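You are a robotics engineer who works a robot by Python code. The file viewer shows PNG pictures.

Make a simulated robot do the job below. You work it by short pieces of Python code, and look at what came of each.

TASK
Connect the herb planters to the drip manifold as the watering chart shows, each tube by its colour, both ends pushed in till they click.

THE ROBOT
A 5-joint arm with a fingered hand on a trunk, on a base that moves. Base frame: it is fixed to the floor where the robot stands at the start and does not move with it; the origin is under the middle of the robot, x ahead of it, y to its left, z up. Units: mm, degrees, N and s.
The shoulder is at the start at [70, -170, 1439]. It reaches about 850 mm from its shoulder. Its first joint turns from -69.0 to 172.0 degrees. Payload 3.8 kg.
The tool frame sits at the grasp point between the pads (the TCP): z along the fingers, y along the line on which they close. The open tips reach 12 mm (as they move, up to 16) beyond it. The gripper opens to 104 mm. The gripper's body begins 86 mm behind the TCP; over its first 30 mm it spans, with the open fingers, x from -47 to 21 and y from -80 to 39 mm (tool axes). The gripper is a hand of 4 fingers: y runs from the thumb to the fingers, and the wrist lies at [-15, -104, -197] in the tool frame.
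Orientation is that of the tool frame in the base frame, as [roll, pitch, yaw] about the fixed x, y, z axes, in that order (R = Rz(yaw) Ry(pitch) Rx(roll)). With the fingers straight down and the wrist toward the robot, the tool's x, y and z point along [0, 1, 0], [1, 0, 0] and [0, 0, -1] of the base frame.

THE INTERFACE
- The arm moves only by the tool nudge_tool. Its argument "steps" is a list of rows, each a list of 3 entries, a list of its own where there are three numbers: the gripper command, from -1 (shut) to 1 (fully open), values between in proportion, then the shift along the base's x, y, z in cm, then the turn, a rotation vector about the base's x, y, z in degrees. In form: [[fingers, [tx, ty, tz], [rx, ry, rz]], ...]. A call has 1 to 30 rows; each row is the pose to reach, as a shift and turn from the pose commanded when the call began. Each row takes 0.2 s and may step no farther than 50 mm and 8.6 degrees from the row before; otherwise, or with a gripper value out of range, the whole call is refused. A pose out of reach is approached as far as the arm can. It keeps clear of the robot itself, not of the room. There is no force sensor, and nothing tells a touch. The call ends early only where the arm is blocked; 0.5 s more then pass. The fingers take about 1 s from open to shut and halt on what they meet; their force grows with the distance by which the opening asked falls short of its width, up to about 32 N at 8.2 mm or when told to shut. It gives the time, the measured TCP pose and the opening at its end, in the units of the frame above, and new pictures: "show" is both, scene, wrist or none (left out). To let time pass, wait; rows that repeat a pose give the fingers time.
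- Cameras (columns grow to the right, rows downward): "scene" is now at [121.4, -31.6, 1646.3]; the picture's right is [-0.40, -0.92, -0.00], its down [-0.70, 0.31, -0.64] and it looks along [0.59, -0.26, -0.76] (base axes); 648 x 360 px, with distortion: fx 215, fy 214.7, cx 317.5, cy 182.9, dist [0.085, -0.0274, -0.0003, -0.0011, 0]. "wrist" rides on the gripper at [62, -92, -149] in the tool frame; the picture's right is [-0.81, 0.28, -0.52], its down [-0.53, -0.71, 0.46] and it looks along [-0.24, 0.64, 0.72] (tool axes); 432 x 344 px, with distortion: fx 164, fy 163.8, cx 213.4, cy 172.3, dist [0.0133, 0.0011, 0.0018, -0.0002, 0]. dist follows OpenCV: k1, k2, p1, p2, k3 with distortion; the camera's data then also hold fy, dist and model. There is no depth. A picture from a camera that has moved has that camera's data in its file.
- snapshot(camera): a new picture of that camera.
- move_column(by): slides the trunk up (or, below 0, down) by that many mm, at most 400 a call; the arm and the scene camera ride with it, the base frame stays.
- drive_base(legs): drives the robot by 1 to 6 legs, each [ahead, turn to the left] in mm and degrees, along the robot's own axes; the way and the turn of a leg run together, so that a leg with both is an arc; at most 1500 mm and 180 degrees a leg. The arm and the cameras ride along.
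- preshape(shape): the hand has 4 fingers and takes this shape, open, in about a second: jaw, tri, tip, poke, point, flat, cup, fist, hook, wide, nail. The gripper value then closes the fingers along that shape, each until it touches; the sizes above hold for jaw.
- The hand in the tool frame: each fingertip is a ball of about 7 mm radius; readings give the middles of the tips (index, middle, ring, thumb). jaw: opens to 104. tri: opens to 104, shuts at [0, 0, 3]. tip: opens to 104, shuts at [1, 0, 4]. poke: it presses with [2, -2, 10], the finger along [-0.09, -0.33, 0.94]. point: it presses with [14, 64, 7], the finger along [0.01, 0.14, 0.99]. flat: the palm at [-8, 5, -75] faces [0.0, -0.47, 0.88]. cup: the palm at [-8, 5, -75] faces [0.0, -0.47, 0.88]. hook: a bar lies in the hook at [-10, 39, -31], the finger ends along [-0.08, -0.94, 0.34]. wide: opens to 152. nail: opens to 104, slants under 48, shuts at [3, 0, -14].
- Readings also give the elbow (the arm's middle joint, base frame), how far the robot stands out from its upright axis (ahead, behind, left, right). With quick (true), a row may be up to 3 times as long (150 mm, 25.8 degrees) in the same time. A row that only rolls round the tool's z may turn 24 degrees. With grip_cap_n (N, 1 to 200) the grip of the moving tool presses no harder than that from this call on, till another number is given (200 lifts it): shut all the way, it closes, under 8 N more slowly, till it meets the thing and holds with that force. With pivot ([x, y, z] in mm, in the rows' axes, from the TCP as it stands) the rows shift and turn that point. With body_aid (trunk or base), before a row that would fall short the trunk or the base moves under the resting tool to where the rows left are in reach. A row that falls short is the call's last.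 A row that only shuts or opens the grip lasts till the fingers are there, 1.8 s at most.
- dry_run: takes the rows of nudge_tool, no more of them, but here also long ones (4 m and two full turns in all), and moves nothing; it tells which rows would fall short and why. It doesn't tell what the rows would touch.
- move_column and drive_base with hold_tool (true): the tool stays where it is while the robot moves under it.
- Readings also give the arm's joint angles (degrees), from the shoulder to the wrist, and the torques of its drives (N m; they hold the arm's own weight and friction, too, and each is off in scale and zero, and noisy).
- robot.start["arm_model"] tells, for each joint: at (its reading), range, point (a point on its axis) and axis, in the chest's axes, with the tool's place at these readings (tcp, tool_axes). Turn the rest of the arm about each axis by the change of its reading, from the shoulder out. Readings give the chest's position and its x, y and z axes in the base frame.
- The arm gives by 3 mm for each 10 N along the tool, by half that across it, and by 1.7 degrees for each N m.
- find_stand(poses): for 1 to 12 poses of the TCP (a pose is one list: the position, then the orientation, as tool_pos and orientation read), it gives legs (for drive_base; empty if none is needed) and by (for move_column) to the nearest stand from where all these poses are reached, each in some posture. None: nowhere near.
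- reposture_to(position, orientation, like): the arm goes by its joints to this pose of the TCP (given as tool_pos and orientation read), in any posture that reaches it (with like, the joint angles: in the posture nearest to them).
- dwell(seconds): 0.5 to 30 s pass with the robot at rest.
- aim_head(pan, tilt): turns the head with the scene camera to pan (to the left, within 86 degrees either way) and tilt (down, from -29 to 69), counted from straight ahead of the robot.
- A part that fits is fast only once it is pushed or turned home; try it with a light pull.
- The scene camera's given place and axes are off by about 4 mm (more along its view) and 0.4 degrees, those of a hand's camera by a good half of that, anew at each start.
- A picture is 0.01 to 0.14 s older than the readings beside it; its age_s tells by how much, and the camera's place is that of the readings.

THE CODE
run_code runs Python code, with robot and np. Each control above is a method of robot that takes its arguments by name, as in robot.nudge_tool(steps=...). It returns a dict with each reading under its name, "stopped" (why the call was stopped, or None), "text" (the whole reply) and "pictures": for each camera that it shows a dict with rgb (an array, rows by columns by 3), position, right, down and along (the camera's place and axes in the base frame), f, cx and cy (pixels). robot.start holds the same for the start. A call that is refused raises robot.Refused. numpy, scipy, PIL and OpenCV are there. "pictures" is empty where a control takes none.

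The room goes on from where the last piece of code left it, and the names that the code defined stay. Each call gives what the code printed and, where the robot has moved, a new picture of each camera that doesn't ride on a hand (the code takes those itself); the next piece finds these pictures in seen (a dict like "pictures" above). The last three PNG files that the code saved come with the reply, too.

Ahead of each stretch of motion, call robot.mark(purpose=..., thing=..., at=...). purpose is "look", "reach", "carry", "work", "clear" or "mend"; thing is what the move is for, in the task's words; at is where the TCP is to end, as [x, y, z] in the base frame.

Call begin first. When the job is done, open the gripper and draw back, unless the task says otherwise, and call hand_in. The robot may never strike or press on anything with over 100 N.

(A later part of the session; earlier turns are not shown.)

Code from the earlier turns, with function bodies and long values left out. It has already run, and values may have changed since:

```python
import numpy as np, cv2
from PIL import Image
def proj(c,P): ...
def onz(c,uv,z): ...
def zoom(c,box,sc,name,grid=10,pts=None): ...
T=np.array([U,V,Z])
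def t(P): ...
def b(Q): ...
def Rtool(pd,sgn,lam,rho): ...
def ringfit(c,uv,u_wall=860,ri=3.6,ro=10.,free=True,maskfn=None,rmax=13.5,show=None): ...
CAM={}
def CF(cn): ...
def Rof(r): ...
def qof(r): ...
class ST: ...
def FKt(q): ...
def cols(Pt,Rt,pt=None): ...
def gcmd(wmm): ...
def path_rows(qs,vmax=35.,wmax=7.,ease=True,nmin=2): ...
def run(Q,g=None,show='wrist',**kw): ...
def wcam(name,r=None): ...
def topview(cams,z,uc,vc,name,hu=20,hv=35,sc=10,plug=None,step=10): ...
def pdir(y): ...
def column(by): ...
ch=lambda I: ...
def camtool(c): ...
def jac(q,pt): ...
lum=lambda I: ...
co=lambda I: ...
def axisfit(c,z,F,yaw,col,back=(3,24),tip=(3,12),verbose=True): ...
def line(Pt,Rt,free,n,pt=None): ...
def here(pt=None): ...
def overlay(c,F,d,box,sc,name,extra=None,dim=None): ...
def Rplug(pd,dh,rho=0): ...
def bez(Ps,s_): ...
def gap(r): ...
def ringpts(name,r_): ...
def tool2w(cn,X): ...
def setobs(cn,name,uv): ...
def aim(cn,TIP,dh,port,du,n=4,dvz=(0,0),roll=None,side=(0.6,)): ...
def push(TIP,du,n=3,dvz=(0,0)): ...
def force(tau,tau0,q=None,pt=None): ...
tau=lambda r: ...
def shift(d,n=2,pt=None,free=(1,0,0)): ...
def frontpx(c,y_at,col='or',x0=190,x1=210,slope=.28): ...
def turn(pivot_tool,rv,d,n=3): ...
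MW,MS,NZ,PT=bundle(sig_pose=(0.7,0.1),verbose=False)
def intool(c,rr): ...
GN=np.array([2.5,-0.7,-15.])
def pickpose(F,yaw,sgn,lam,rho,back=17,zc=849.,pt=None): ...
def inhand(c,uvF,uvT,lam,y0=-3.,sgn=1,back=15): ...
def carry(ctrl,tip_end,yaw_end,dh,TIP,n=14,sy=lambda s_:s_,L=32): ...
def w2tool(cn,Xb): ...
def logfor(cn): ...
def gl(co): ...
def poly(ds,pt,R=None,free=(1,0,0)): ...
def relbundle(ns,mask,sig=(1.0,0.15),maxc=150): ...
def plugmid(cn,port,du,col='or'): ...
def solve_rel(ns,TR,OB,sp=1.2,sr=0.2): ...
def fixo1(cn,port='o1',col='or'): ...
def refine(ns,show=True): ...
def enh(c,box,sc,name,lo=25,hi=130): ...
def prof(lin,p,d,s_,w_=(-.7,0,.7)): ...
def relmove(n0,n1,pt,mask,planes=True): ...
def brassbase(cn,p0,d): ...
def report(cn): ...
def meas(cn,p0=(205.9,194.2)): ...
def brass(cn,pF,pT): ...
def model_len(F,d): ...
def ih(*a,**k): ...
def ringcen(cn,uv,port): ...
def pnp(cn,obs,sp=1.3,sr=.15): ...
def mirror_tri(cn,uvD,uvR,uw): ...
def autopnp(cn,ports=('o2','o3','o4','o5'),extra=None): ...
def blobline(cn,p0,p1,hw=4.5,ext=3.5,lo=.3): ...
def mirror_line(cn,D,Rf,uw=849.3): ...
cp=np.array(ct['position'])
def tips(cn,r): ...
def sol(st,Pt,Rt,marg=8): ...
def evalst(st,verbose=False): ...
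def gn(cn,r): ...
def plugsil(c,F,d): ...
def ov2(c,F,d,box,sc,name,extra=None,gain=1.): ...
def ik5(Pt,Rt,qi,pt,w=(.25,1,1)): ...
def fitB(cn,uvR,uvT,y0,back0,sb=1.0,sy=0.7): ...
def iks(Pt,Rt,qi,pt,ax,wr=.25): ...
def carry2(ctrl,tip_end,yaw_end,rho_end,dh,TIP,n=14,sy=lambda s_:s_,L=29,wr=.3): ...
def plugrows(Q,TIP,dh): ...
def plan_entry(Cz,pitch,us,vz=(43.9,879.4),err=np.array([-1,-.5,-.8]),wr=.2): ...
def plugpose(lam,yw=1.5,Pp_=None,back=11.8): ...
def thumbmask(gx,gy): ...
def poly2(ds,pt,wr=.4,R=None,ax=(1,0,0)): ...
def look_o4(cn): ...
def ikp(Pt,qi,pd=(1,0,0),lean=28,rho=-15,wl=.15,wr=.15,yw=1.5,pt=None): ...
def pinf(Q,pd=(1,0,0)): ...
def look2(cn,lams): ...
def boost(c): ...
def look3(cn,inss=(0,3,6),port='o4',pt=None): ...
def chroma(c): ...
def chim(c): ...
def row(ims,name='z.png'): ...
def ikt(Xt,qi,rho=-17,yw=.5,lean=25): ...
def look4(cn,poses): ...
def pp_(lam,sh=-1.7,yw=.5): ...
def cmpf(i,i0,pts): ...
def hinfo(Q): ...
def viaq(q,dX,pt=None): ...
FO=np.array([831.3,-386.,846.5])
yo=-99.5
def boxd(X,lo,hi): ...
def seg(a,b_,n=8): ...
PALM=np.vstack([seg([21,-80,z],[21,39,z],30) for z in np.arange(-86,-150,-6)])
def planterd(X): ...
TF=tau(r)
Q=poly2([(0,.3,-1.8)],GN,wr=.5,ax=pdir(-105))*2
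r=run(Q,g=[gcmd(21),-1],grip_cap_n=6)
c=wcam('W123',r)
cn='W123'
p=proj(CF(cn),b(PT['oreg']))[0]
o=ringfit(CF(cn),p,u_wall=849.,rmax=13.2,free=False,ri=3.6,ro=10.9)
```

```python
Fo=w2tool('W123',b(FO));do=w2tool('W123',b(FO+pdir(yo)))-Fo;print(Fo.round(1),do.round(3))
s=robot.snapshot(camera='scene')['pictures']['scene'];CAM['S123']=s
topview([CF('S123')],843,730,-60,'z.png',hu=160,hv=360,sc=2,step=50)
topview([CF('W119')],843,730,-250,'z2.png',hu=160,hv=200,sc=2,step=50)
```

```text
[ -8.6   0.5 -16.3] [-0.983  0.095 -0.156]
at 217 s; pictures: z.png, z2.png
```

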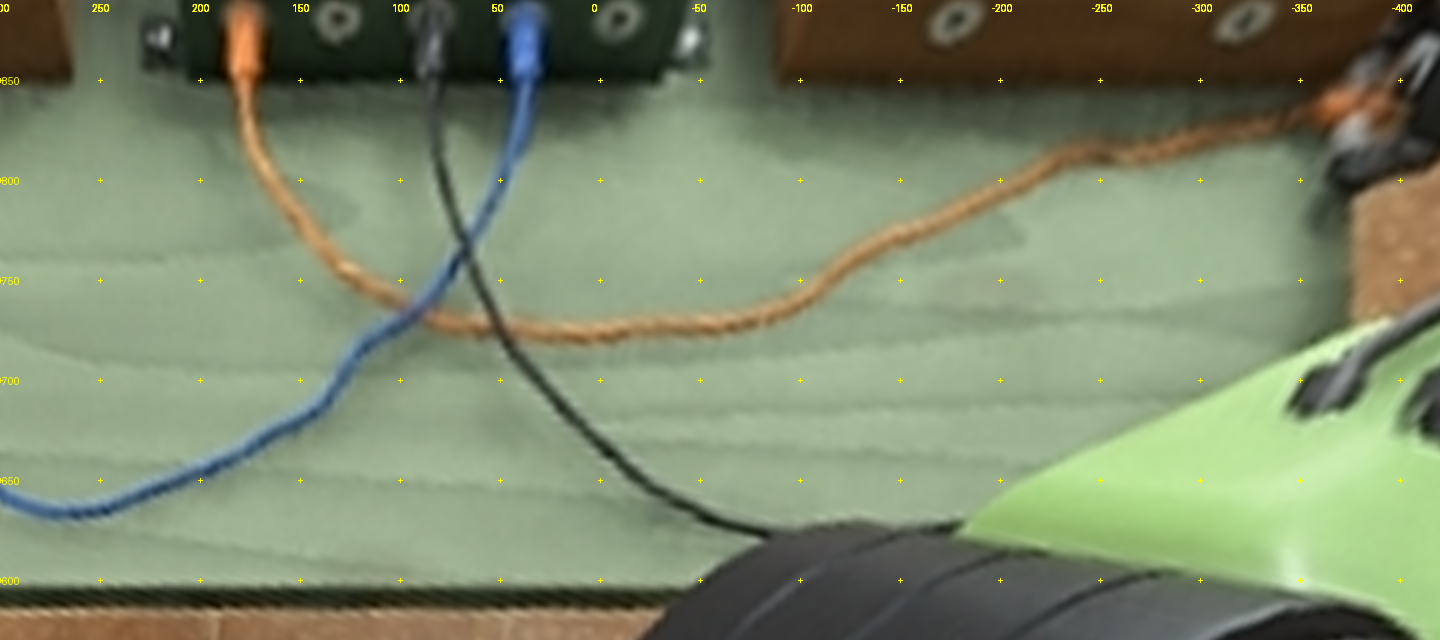

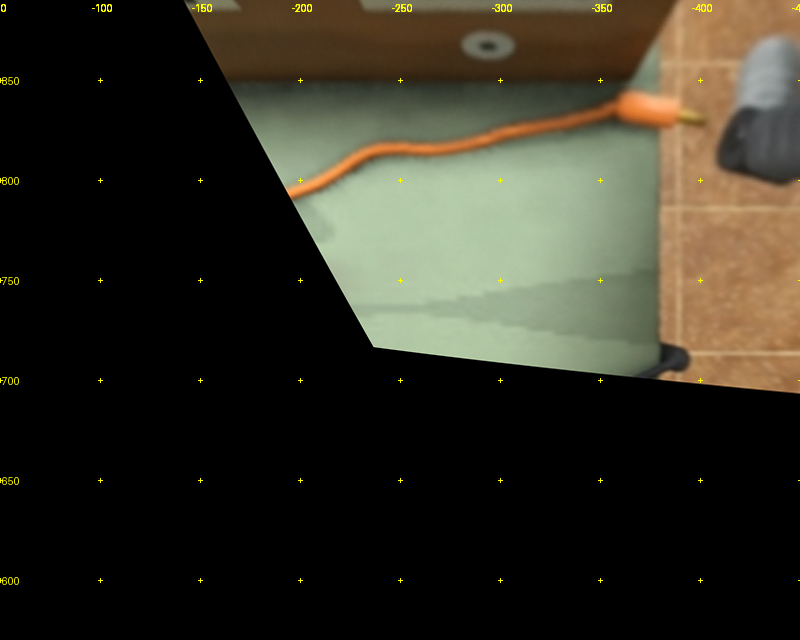

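```python
Cs=ST.C.copy();off=np.array([-3.,.5,-2.8])
for nm,X in (('down',[800,-159.1,848]),('pre',[818,-159.1,880.5]),('mouth',[823,-159.1,880.5]),('catch',[831,-159.1,880.5])):
    for lam in (36,42):
        print(nm,lam,[(rho,[(float(z_),q_.round(0).tolist()) for z_,q_ in cols(np.array(X)-off,Rtool([1,0,0],-1,lam,rho),GN)]) for rho in (0,-8)])
```

```text
down 36 [(0, [(1315.3, [-45.0, 71.0, 68.0, 34.0, 11.0])]), (-8, [(1305.4, [-42.0, 68.0, 62.0, 45.0, 13.0])])]
down 42 [(0, [(1329.7, [-41.0, 66.0, 66.0, 34.0, 2.0])]), (-8, [(1321.2, [-38.0, 63.0, 60.0, 45.0, 5.0])])]
pre 36 [(0, [(1331.7, [-45.0, 74.0, 67.0, 35.0, 13.0])]), (-8, [(1321.0, [-41.0, 71.0, 61.0, 46.0, 15.0])])]
pre 42 [(0, [(1346.0, [-41.0, 68.0, 66.0, 34.0, 5.0])]), (-8, [(1337.1, [-37.0, 66.0, 59.0, 45.0, 7.0])])]
mouth 36 [(0, [(1327.0, [-44.0, 74.0, 67.0, 35.0, 14.0])]), (-8, [(1316.1, [-40.0, 72.0, 61.0, 46.0, 16.0])])]
mouth 42 [(0, [(1341.3, [-40.0, 69.0, 65.0, 34.0, 6.0])]), (-8, [(1332.2, [-37.0, 66.0, 59.0, 45.0, 8.0])])]
catch 36 [(0, [(1319.3, [-44.0, 76.0, 66.0, 36.0, 15.0])]), (-8, [(1307.9, [-40.0, 73.0, 60.0, 46.0, 17.0])])]
catch 42 [(0, [(1333.5, [-40.0, 70.0, 65.0, 35.0, 7.0])]), (-8, [(1324.2, [-36.0, 68.0, 59.0, 45.0, 9.0])])]
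at 217 s; pictures: none, as the robot has not moved
```

```python
def iky(X,yaw,lean,rho,qi,wl=.15,wr=.2,pt=None):
    return ikp(np.array(X,float),qi,pd=pdir(yaw),lean=lean,rho=rho,wl=wl,wr=wr,yw=0,pt=GN if pt is None else pt)
IDXs=np.vstack([seg([2.5,10,-14],[4,33,-28]),seg([4,33,-28],[5,48,-40]),seg([5,48,-40],[6,30,-86])])
KN=np.array([[-28,y,z] for y in (0,15,30) for z in (-38,-50,-65)]+[[-10,30,-38]]);THB=np.array([[2,-12,-15],[6,-35,-25],[5,-55,-45]])
PALM2=np.vstack([PALM,PALM*[0,1,1]+[-47,0,0]])
def cinfo(Q,off=off):
    for q in Q:
        P,R=FKt(q);P=P+off;yaw=np.degrees(np.arctan2(-R[0,1],R[1,1]));pd_=pdir(yaw)
        print((P+R@GN).round(0),'yaw',round(yaw),'lean',round(np.degrees(np.arctan2(R[:,2]@pd_,-(R[:,0]@pd_)))),'rho',round(-np.degrees(np.arcsin(R[2,1]))),'clear idx/kn/palm',round(planterd(P+IDXs@R.T).min()-9),round(planterd(P+KN@R.T).min()-10),round(planterd(P+PALM2@R.T).min()),'cam',(P+R@cp).round(0),'q',q.round(0))
zc,qd=cols(np.array([813,-159.1,848])-off,Rtool([1,0,0],-1,37.5,0),GN)[0];print(zc,qd)
CH=zc+22;ST.C=np.array([Cs[0],Cs[1],CH]);print(CH-Cs[2])
q=ST.q;V=[]
for X,yaw,lean,rho in (((800,-381,912),-104,-5,-3),((768,-368,903),-95,2,-4),((755,-315,892),-72,12,-5),((757,-240,882),-38,24,-4),((782,-178,874),-10,31,-1),((813,-159.1,870),0,37.5,0)):
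    q=iky(np.array(X)-off,yaw,lean,rho,q);V.append(q)
cinfo(V);print()
Q=path_rows(V,vmax=32,wmax=7.3);cinfo(Q);print(len(Q));ST.C=Cs.copy()
```

```text
1307.3 [-43.8  71.7  67.   34.5  10.4]
69.39999999999986
[ 800. -381.  912.] yaw -104 lean -11 rho 3 clear idx/kn/palm 20 36 34 cam [ 727. -330. 1061.] q [-55.  76.  40.  30. 125.]
[ 768. -368.  903.] yaw -95 lean -14 rho 6 clear idx/kn/palm 25 47 36 cam [ 694. -336. 1057.] q [-55.  74.  38.  40. 117.]
[ 755. -315.  892.] yaw -72 lean -14 rho 1 clear idx/kn/palm 39 40 32 cam [ 663. -319. 1039.] q [-52.  72.  41.  49.  96.]
[ 757. -240.  882.] yaw -38 lean -2 rho -5 clear idx/kn/palm 58 39 28 cam [ 650. -289. 1010.] q [-52.  75.  53.  50.  64.]
[ 782. -178.  874.] yaw -10 lean 19 rho -4 clear idx/kn/palm 58 33 36 cam [ 666. -259.  975.] q [-51.  77.  65.  40.  33.]
[ 813. -159.  870.] yaw 0 lean 38 rho 0 clear idx/kn/palm 28 18 38 cam [ 684. -251.  940.] q [-44.  72.  67.  34.  10.]

[ 824. -379.  915.] yaw -105 lean -10 rho -1 clear idx/kn/palm 11 26 35 cam [ 743. -319. 1057.] q [-52.  76.  41.  25. 123.]
[ 802. -382.  912.] yaw -104 lean -11 rho 3 clear idx/kn/palm 21 36 35 cam [ 728. -329. 1060.] q [-55.  76.  40.  29. 125.]
[ 779. -373.  907.] yaw -99 lean -13 rho 5 clear idx/kn/palm 19 41 32 cam [ 706. -335. 1060.] q [-55.  75.  38.  37. 121.]
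[ 763. -362.  901.] yaw -92 lean -14 rho 6 clear idx/kn/palm 28 48 39 cam [ 687. -335. 1055.] q [-55.  73.  38.  42. 114.]
[ 758. -345.  898.] yaw -85 lean -15 rho 5 clear idx/kn/palm 33 45 45 cam [ 677. -330. 1051.] q [-54.  73.  39.  45. 108.]
[ 756. -328.  895.] yaw -78 lean -15 rho 3 clear idx/kn/palm 36 41 40 cam [ 669. -324. 1045.] q [-53.  72.  40.  48. 102.]
[ 755. -315.  892.] yaw -71 lean -14 rho 1 clear idx/kn/palm 39 40 32 cam [ 663. -319. 1039.] q [-52.  72.  41.  49.  96.]
[ 754. -304.  889.] yaw -65 lean -12 rho 0 clear idx/kn/palm 43 40 30 cam [ 657. -315. 1032.] q [-52.  73.  43.  49.  89.]
[ 755. -291.  886.] yaw -59 lean -10 rho -1 clear idx/kn/palm 46 39 28 cam [ 654. -309. 1027.] q [-52.  73.  45.  49.  83.]
[ 755. -275.  885.] yaw -52 lean -7 rho -3 clear idx/kn/palm 49 38 26 cam [ 652. -303. 1022.] q [-52.  74.  48.  49.  77.]
[ 756. -259.  883.] yaw -45 lean -5 rho -4 clear idx/kn/palm 52 38 26 cam [ 651. -296. 1016.] q [-52.  74.  50.  49.  71.]
[ 757. -243.  882.] yaw -39 lean -3 rho -5 clear idx/kn/palm 57 39 28 cam [ 650. -290. 1011.] q [-52.  75.  53.  50.  65.]
[ 758. -227.  881.] yaw -32 lean 0 rho -6 clear idx/kn/palm 61 41 30 cam [ 650. -284. 1004.] q [-52.  75.  55.  49.  59.]
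[ 762. -211.  879.] yaw -26 lean 4 rho -7 clear idx/kn/palm 64 41 32 cam [ 652. -276.  997.] q [-52.  76.  58.  47.  53.]
[ 767. -196.  877.] yaw -20 lean 9 rho -6 clear idx/kn/palm 65 39 33 cam [ 656. -267.  989.] q [-52.  76.  61.  45.  47.]
[ 774. -184.  875.] yaw -15 lean 14 rho -6 clear idx/kn/palm 64 36 35 cam [ 660. -261.  982.] q [-52.  77.  63.  43.  40.]
[ 782. -178.  874.] yaw -10 lean 19 rho -4 clear idx/kn/palm 58 33 36 cam [ 666. -258.  975.] q [-51.  77.  65.  40.  34.]
[ 790. -174.  873.] yaw -6 lean 24 rho -2 clear idx/kn/palm 50 30 37 cam [ 671. -259.  967.] q [-50.  76.  66.  38.  26.]
[ 800. -167.  872.] yaw -3 lean 30 rho -1 clear idx/kn/palm 41 25 38 cam [ 677. -256.  956.] q [-47.  75.  67.  36.  19.]
[ 809. -162.  871.] yaw -1 lean 35 rho 0 clear idx/kn/palm 32 20 38 cam [ 681. -253.  945.] q [-45.  73.  67.  35.  13.]
[ 813. -159.  870.] yaw 0 lean 38 rho 0 clear idx/kn/palm 28 18 38 cam [ 684. -251.  940.] q [-44.  72.  67.  34.  10.]
21
at 217 s; pictures: none, as the robot has not moved
```

```python
robot.mark(purpose='carry',thing='orange tube free plug to the mint planter',at=b([824,-159,858]).round().tolist())
r=column(CH-Cs[2]);c=wcam('W124');print('gap',gap(r));zoom(CF('W124'),(170,160,255,240),9,'z2.png')
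assert gap(r)>20
r=run(Q,grip_cap_n=12);c=wcam('W125',r);print('gap',gap(r))
zoom(CF('W125'),(170,160,255,240),9,'z3.png')
Image.fromarray(c['rgb']).resize((1296,1032),Image.BICUBIC).save('z.png')
```

```text
t 218.3 stop None | tcp [ 833.9 -376.   900.9] err [-3.7  0.4 -3.6] rot err [0.42 0.64 0.18] | w 9.4 tips [4.1, 11.2, -14.3] [2.3, -12.3, -16.3]
   q [-51.4  76.3  42.   22.8 122.6] dq [-0.55 -0.04  0.32  0.27  0.33] tau [-0.69 13.12 -2.72 -0.14  0.03]
   chest [245.2, 47.0, 1329.7] [ 245.2   48.2 1329.3]
gap 23.5
t 222.8 stop None | tcp [ 823.8 -157.7  860.2] err [-3.4  1.2 -2.2] rot err [-0.86  0.24 -0.27] | w 7.6 tips [3.1, 9.3, -14.1] [3.6, -11.8, -16.3]
   q [-44.3  71.6  68.3  32.6  10.2] dq [-0.5  -0.06  1.32 -1.89 -0.14] tau [ 1.580e+00  1.187e+01  9.000e-02  2.800e-01 -1.000e-02]
gap 21.1
at 223 s; pictures: scene, z2.png, z3.png, z.png
```

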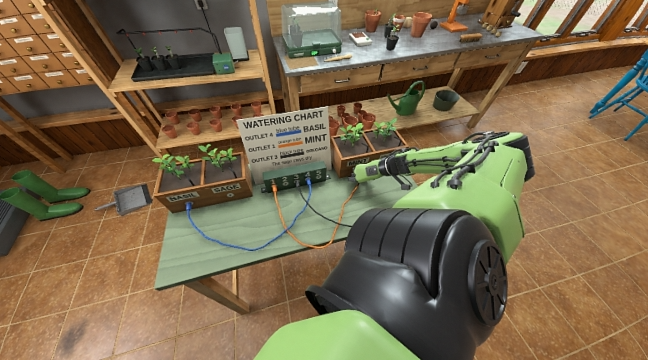

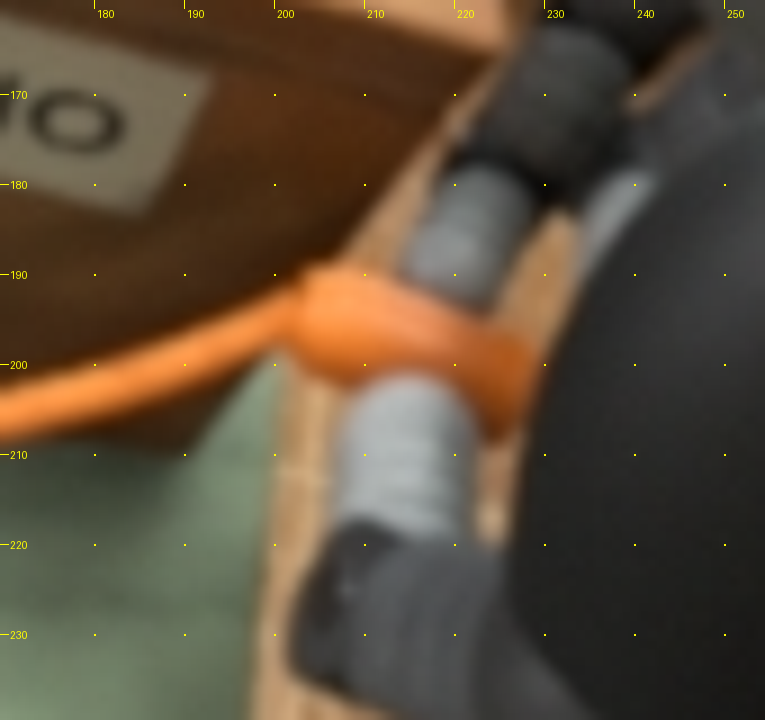

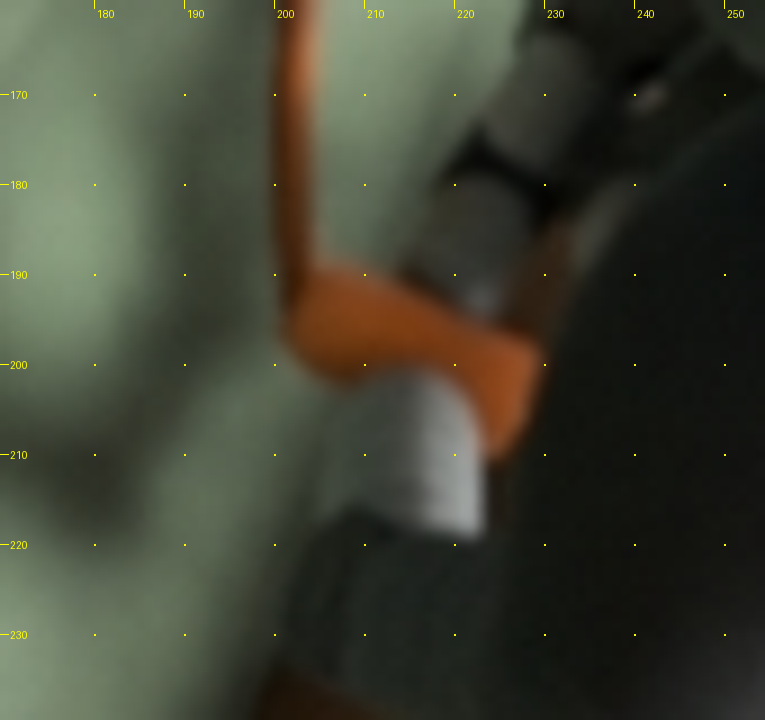

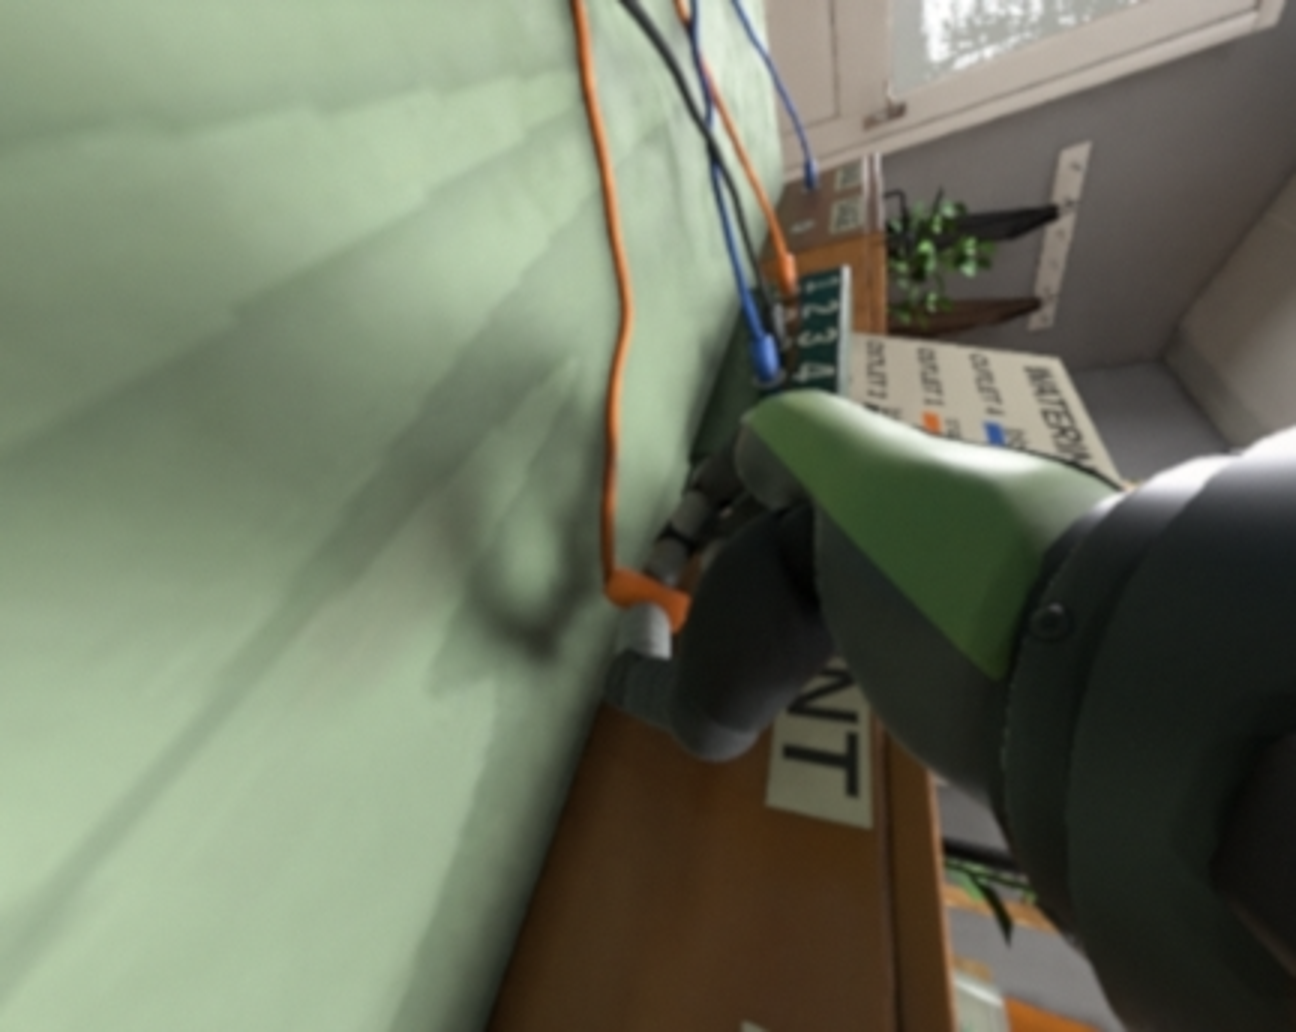

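```python
robot.mark(purpose='carry',thing='orange plug, lay it flat in the pinch before the mint planter',at=b([824,-159,836]).round().tolist())
print(gn('W125',ST.r));Xd=here(GN)[0]+[0,-.8,-.6];q=ST.q;Q=[]
for d in ((-5,0,5),(-10,0,9)):
    q=iky(Xd+d,0,30,0,q,wl=.05,wr=.4);Q.append(q)
cinfo(Q)
r=run(Q,grip_cap_n=7);TF=tau(r)
r=column(-22);Xd=Xd-[0,0,22];q=ST.q;Q=[]
for d in ((-7.5,0,6),(-5,0,3.3),(-2.5,0,1.3),(0,0,0)):
    q=iky(Xd+d,0,37,0,q,wl=.05,wr=.4);Q.append(q)
cinfo(Q)
r=run(Q);c=wcam('W126',r);print('gap',gap(r));gn('W126',r);force(tau(r),TF,pt=GN)
zoom(boost(CF('W126')),(185,165,255,240),11,'z.png',grid=5)
```

```text
GN tcp/cam/joints [[812.7, -158.2, 870.6], [813.4, -157.1, 870.0], [812.9, -157.4, 869.0]] mean [ 813.  -157.6  869.9] cmd [ 816.  -159.6  872.8]
[ 813.00466418 -157.57314006  869.87081845]
[ 808. -160.  874.] yaw 0 lean 34 rho 0 clear idx/kn/palm 33 20 38 cam [ 684. -252.  953.] q [-46.  74.  68.  35.  15.]
[ 803. -160.  878.] yaw 0 lean 30 rho 0 clear idx/kn/palm 38 23 38 cam [ 684. -252.  965.] q [-49.  77.  68.  36.  19.]
t 224.1 stop None | tcp [ 813.8 -157.   867.1] err [-1.8  2.7 -2.4] rot err [-0.43  0.51 -0.25] | w 7.7 tips [3.5, 10.4, -13.1] [3.5, -12.8, -15.4]
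   q [-49.2  77.2  69.2  34.9  19.4] dq [-0.47  0.2   1.13 -1.37  0.38] tau [ 1.94 11.61 -0.41  0.31  0.03]
t 225.1 stop None | tcp [ 813.9 -156.9  845.4] err [-1.8  2.8 -2.1] rot err [-0.35  0.41 -0.3 ] | w 8.0 tips [3.5, 9.6, -14.2] [3.5, -12.8, -15.4]
   q [-49.2  77.2  69.2  34.8  19.4] dq [-0.47  0.2   1.13 -1.47  0.38] tau [ 1.87 10.89 -0.3   0.23 -0.02]
   chest [243.9, 48.3, 1306.0] [ 245.2   48.2 1307.3]
[ 806. -160.  853.] yaw 0 lean 32 rho 0 clear idx/kn/palm 36 22 38 cam [ 683. -252.  935.] q [-47.  75.  68.  36.  16.]
[ 808. -160.  851.] yaw 0 lean 34 rho 0 clear idx/kn/palm 33 21 39 cam [ 683. -252.  928.] q [-46.  74.  68.  35.  14.]
[ 811. -160.  849.] yaw 0 lean 36 rho 0 clear idx/kn/palm 31 20 39 cam [ 683. -252.  922.] q [-45.  72.  67.  35.  12.]
[ 813. -160.  847.] yaw 0 lean 38 rho 0 clear idx/kn/palm 28 18 40 cam [ 683. -252.  917.] q [-44.  71.  67.  35.  10.]
t 226.3 stop None | tcp [ 822.4 -156.4  838.3] err [-4.8  3.3 -1.6] rot err [-0.39  0.43 -0.1 ] | w 5.6 tips [3.9, 6.4, -15.2] [2.8, -10.2, -16.6]
   q [-44.1  71.5  67.9  33.3  10.1] dq [-0.48  0.11  1.14 -1.31  0.16] tau [ 0.76 11.32 -0.68 -0.24  0.02]
gap 16.6
GN tcp/cam/joints [[811.3, -157.0, 848.7], [813.2, -157.1, 848.1], [813.4, -157.5, 847.8]] mean [ 812.6 -157.2  848.2] cmd [ 816.  -160.4  850.2]
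F on hand [-1.9  0.5  4.6] +- [1.1 1.  1.7] resid [-0.65  0.51  0.26 -0.01  0.01]
at 226 s; pictures: scene, z.png
```

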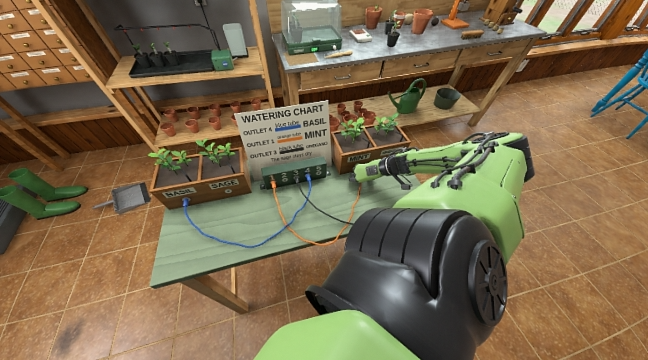

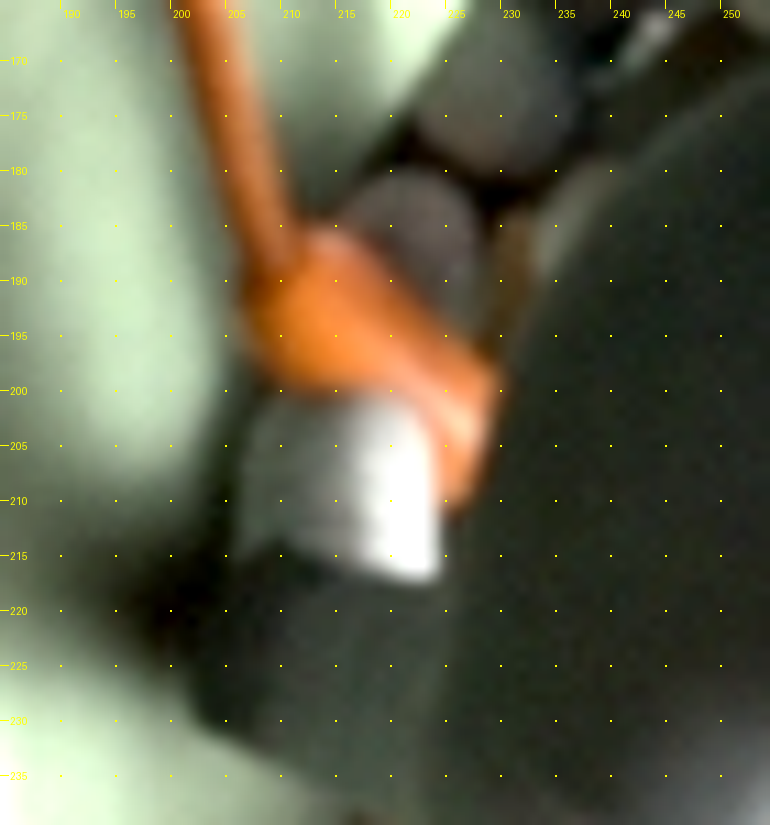

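```python
robot.mark(purpose='mend',thing='orange plug, let it settle flat and pinch anew',at=b([824,-158,837]).round().tolist())
q=iky(here(GN)[0]+[0,0,1.2],0,37,0,ST.q,wl=.05,wr=.4)
r=run([q,q],g=[gcmd(21)]*2,grip_cap_n=22);c=wcam('W127',r);print('gap',gap(r));gn('W127',r);force(tau(r),TF,pt=GN)
zoom(boost(CF('W127')),(185,165,255,240),11,'z.png',grid=5)
topview([CF('W127')],846.5,815,-158,'z2.png',hu=40,hv=30,sc=10)
```

```text
t 227.2 stop None | tcp [ 824.  -157.7  837.6] err [-3.1  2.  -3.4] rot err [-0.64  0.42  0.02] | w 19.4 tips [2.6, 15.0, -15.3] [2.1, -17.6, -14.5]
   q [-44.6  72.1  68.1  33.2  10.8] dq [-0.65  0.24  1.24 -1.5   0.16] tau [ 0.51 11.84 -0.19  0.08  0.02]
gap 32.6
GN tcp/cam/joints [[813.0, -158.3, 848.1], [814.0, -158.0, 848.8], [813.1, -158.0, 848.9]] mean [ 813.3 -158.1  848.6] cmd [ 816.  -160.4  851.4]
F on hand [-0.6  0.2  2.2] +- [1.1 1.  1.7] resid [-1.08  0.71  0.4  -0.02 -0.01]
at 227 s; pictures: scene, z.png, z2.png
```

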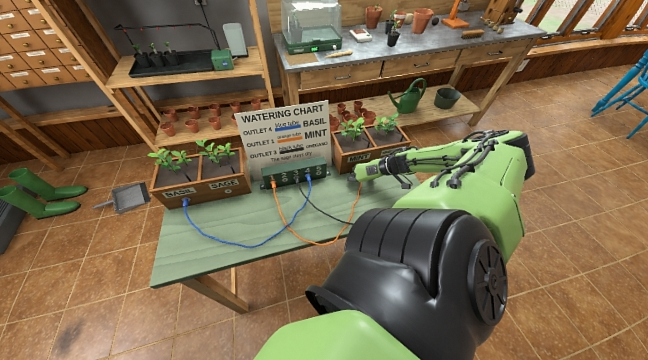

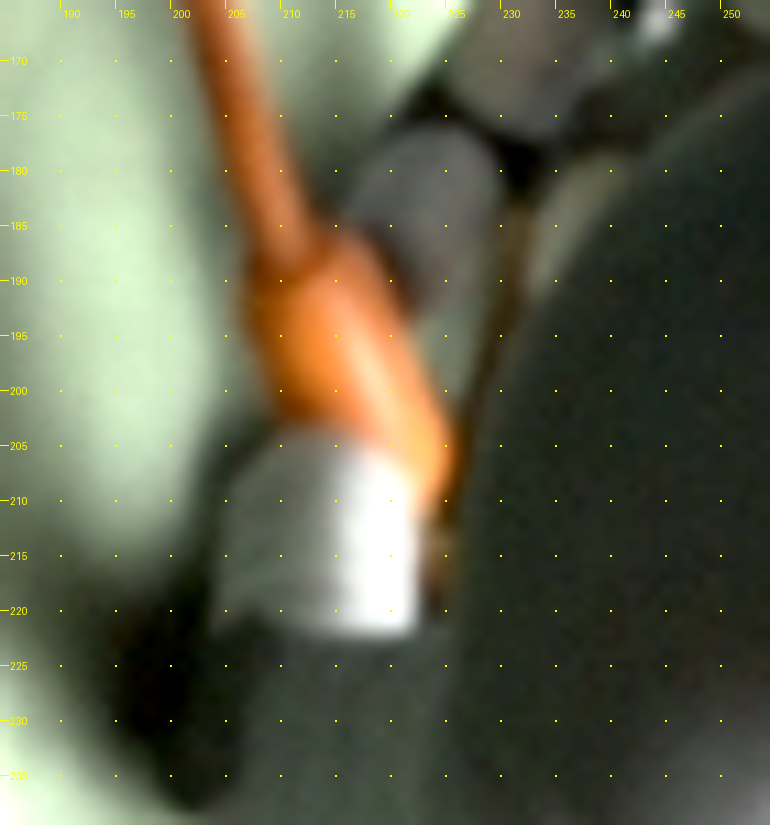

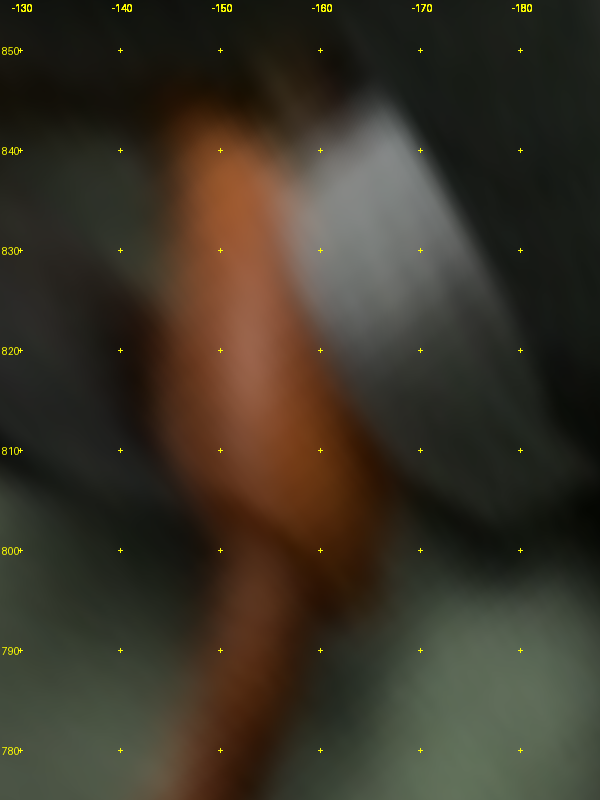

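```python
c=CF('W127');a=t(onz(c,np.array([211,188.5]),846.5));b2=t(onz(c,np.array([224.2,216]),846.5));print(a.round(1),b2.round(1),np.linalg.norm(a-b2))
robot.mark(purpose='reach',thing='orange tube free plug',at=b([824,-157,837]).round().tolist())
q=iky(here(GN)[0]+[0,1.2,0],0,37,0,ST.q,wl=.05,wr=.4)
r=run([q,q],g=[gcmd(21),-1],grip_cap_n=6);c=wcam('W128',r);print('gap',gap(r));gn('W128',r);force(tau(r),TF,pt=GN)
zoom(boost(CF('W128')),(195,175,240,225),16,'z.png',grid=5)
```

```text
[ 799.4 -155.8  846.5] [ 846.4 -158.7  846.5] 47.05686808102509
t 228.1 stop None | tcp [ 825.3 -155.9  839.8] err [-1.8  2.6 -1.2] rot err [-0.64  0.38  0.02] | w 13.8 tips [3.0, 13.2, -13.5] [1.6, -14.3, -14.9]
   q [-44.6  72.2  68.3  33.   10.9] dq [-0.63  0.29  1.2  -1.46  0.19] tau [ 0.58 11.78 -0.46 -0.03  0.06]
gap 27.5
GN tcp/cam/joints [[814.3, -156.4, 850.3], [813.6, -156.3, 848.8], [813.6, -156.9, 849.2]] mean [ 813.8 -156.5  849.4] cmd [ 816.  -159.2  851.4]
F on hand [-0.7  0.6  2.6] +- [1.1 1.  1.7] resid [-0.83  0.77  0.34 -0.02  0.04]
at 228 s; pictures: scene, z.png
```

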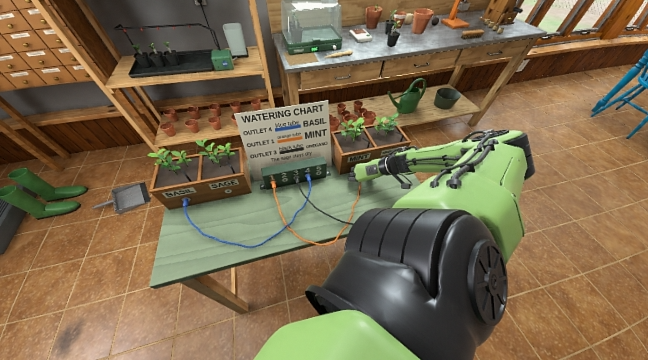

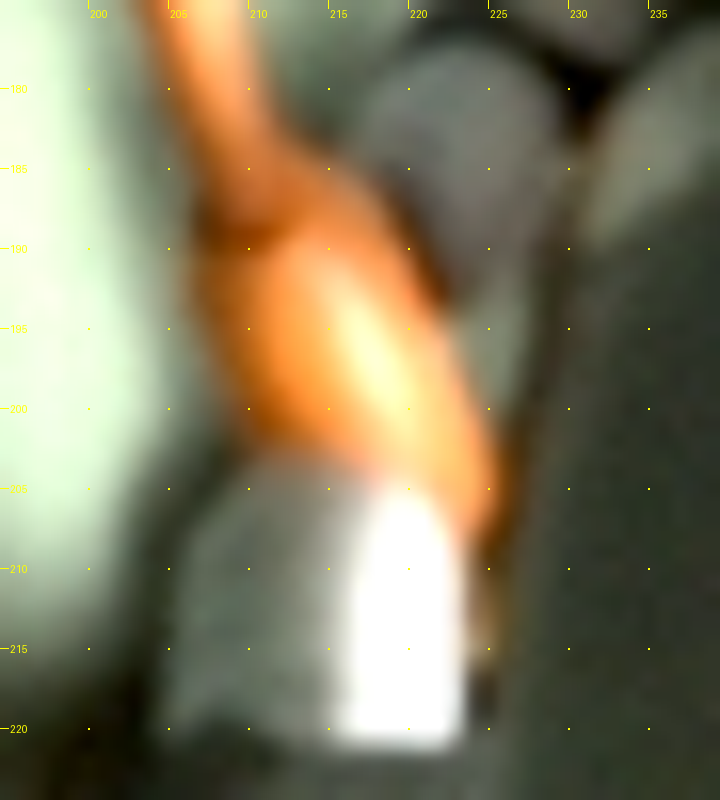

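```python
q=iky(here(GN)[0]+[0,0,1.2],0,37,0,ST.q,wl=.05,wr=.4);q2=iky(here(GN)[0]+[0,0,2.2],0,37,0,q,wl=.05,wr=.4)
r=run([q,q2,q2],g=-1,grip_cap_n=8);c=wcam('W129',r);print('gap',gap(r));gn('W129',r);force(tau(r),TF,pt=GN)
zoom(boost(CF('W129')),(195,175,240,225),16,'z.png',grid=5);zoom(CF('W129'),(195,175,240,225),16,'z2.png',grid=5)
```

```text
t 229.2 stop None | tcp [ 823.7 -155.9  839.2] err [-3.2  2.6 -3.8] rot err [-0.33  0.14 -0.44] | w 8.8 tips [3.0, 11.0, -13.5] [2.2, -13.9, -14.5]
   q [-44.9  72.5  68.5  32.9  11.8] dq [-0.33 -0.27  1.25 -1.75 -0.2 ] tau [1.290e+00 1.256e+01 1.200e-01 3.400e-01 1.000e-02]
gap 24.9
GN tcp/cam/joints [[812.8, -156.5, 849.8], [813.9, -156.3, 849.4], [812.7, -156.5, 849.4]] mean [ 813.2 -156.4  849.5] cmd [ 816.  -159.2  853.6]
F on hand [-0.6 -0.5 -0.2] +- [1.1 1.  1.7] resid [-1.03  0.68  0.37 -0.01 -0.01]
at 229 s; pictures: scene, z.png, z2.png
```

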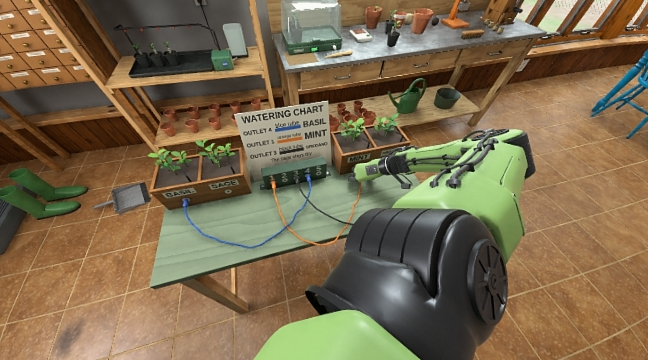

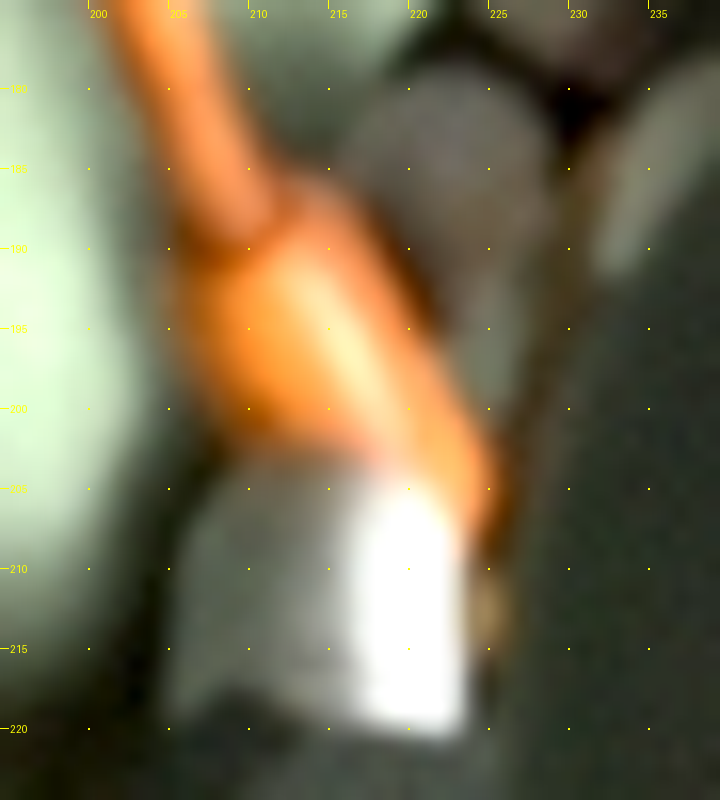

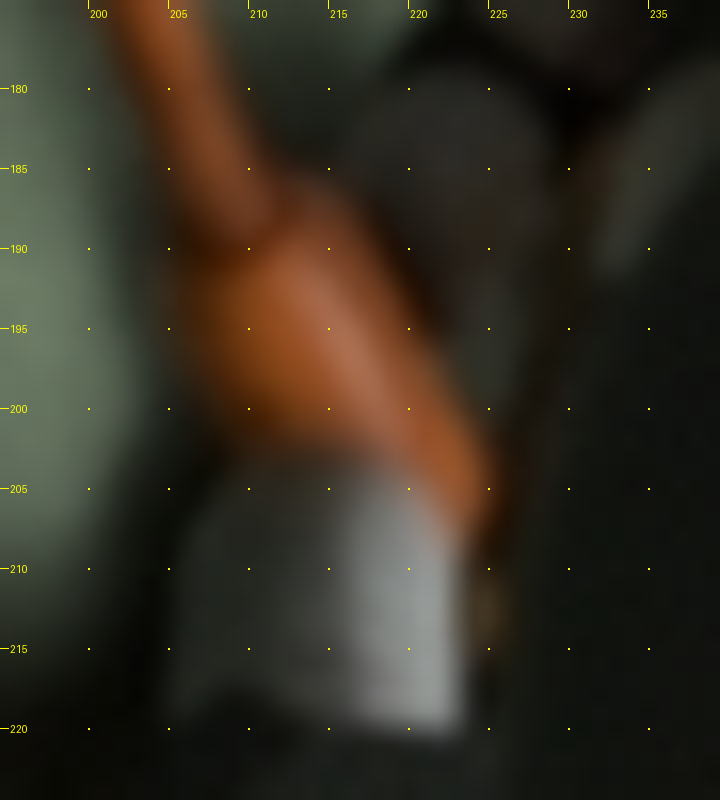

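```python
cn='W129';c=CF(cn)
for z in (846.5,847.5):
    a=t(onz(c,np.array([209.6,189.3]),z));b2=t(onz(c,np.array([224.7,214.8]),z));print(a.round(1),b2.round(1),np.linalg.norm(a-b2).round(1),w2tool(cn,b(a)).round(1),w2tool(cn,b(b2)).round(1))
F,dh=fitB(cn,np.array([209.6,189.3]),np.array([224.7,214.8]),-1.2,14.5,sb=2)
def chio(c):
    im=c['rgb'].astype(float);o=(im[...,0]-im[...,2])/(im.sum(2)+25)*3.0
    c2=dict(c);c2['rgb']=(np.stack([o,o*.5+im.mean(2)/400,im.mean(2)/300],-1).clip(0,1)*255).astype('uint8');return c2
ims=[]
for cc in (chio,boost):
    ov2(cc(camtool(CAM[cn])),F,dh,(198,180,234,222),15,'z.png');ims.append(Image.open('z.png').copy())
row(ims)
```

```text
[ 798.5 -155.7  846.5] [ 846.9 -155.2  846.5] 48.3 [ 16.6  -0.2 -21.8] [-22.4   0.7   6.7]
[ 797.1 -156.9  847.5] [ 844.8 -156.4  847.5] 47.7 [ 17.2  -1.4 -23.4] [-21.3  -0.6   4.7]
W129 F [-6.8 -1.4 -6.4] lam,yaw [33.2 -2.4] tip [-20.   -2.1   2.2] pinch [  3.6  -0.9 -13.2] back 12.4 res [ 0.   0.2 -0.   0.1  0.4 -1. ]
at 229 s; pictures: z.png
```

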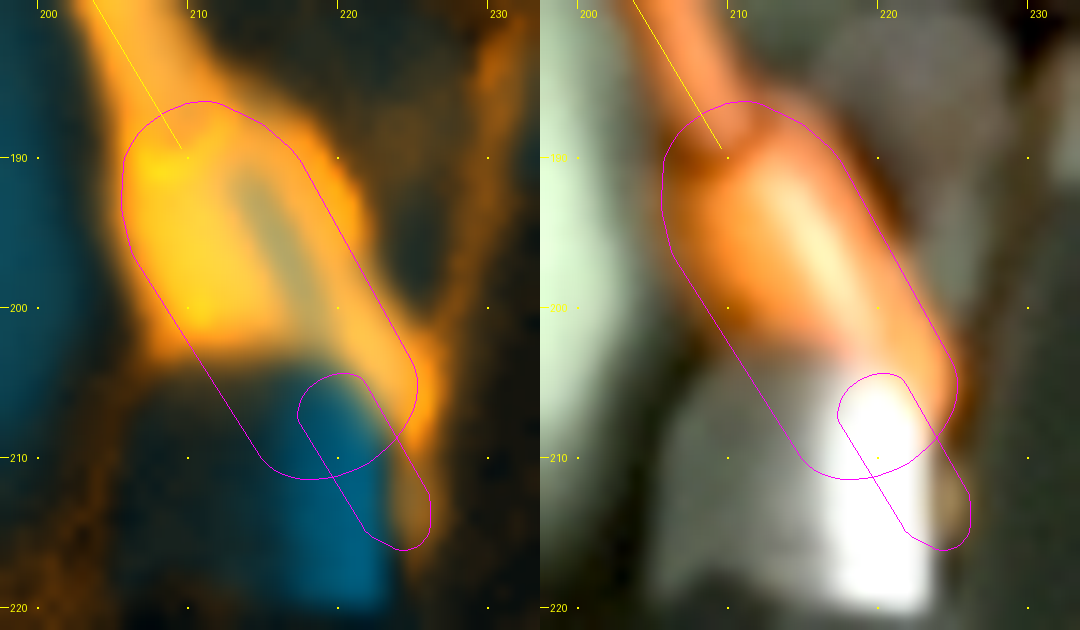

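```python
TIP=F+15.8*dh;Pp=F-12.4*dh
a=np.array([t(tool2w('W129',TIP)[0]),t(r['tool_pos'])+T@Rof(r)@TIP,(lambda P,R:P+R@TIP)(*FKt(qof(r)))]);err=a.mean(0)-here(TIP)[0];print(a.round(1),err.round(1))
robot.mark(purpose='carry',thing='orange tube free plug to the mint inlet',at=b([829,-159,870]).round().tolist())
r=column(25.5)
goal=PT['mint']+[-3.5,-.3,.3]-err;X1=here(TIP)[0];q=ST.q;Q=[]
for s_ in (.4,.8,1):
    q=ikp(X1+(goal-X1)*s_,q,lean=36,rho=-2*s_,wl=.05,wr=.3,yw=2.4*s_*-1*-1*-1,pt=TIP);Q.append(q)
plugrows(Q,TIP,dh);cinfo(Q)
```

```text
[[ 842.3 -157.9  848.7]
 [ 841.2 -158.1  849.2]
 [ 841.1 -158.1  848.8]] [-2.9  2.5 -4.1]
t 230.2 stop None | tcp [ 825.2 -156.5  864.4] err [-1.7  2.  -4.1] rot err [-0.49  0.34 -0.26] | w 8.8 tips [3.0, 11.0, -13.5] [2.2, -13.9, -14.5]
   q [-44.9  72.7  68.5  33.   12. ] dq [-0.33 -0.07  1.25 -1.65 -0.  ] tau [ 1.72 12.79 -0.48  0.42  0.06]
   chest [243.8, 46.0, 1333.8] [ 245.2   48.2 1332.8]
[ 846. -161.  881.] yaw -1.5 pitch 4.6 rho -1 cam [ 689. -255.  949.] q [-43.  72.  66.  37.  10.]
[ 848. -162.  883.] yaw -0.6 pitch 6.2 rho -2 cam [ 691. -259.  945.] q [-42.  71.  64.  39.   8.]
[ 848. -162.  884.] yaw -0.2 pitch 7.1 rho -2 cam [ 691. -261.  943.] q [-42.  70.  64.  40.   7.]
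[ 815. -160.  878.] yaw 1 lean 38 rho -1 clear idx/kn/palm 27 16 36 cam [ 686. -255.  946.] q [-43.  72.  66.  37.  10.]
[ 816. -161.  879.] yaw 2 lean 39 rho -2 clear idx/kn/palm 26 16 36 cam [ 688. -259.  942.] q [-42.  71.  64.  39.   8.]
[ 817. -161.  880.] yaw 2 lean 40 rho -2 clear idx/kn/palm 25 16 36 cam [ 688. -261.  940.] q [-42.  70.  64.  40.   7.]
at 230 s; pictures: scene
```

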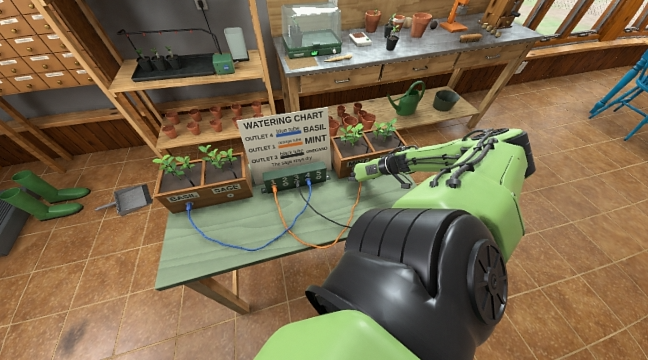

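```python
c=wcam('W130');cn='W130';NZ.pop(cn,None)
Xw,Rw=tool2w(cn,F)
ov2(boost(CF(cn)),Xw,Rw@dh,(195,175,245,235),14,'z.png',extra=[ringpts('mint',r_) for r_ in (3.5,11)])
Image.fromarray(c['rgb']).resize((1296,1032),Image.BICUBIC).save('z2.png');tips(cn,r)
```

```text
tip: cam [ 842.5 -157.1  874.7] tcp [ 842.8 -158.6  874.4] joints [ 842.  -157.5  875.4] cmd [ 844.4 -160.6  878.6]
at 230 s; pictures: z.png, z2.png
```

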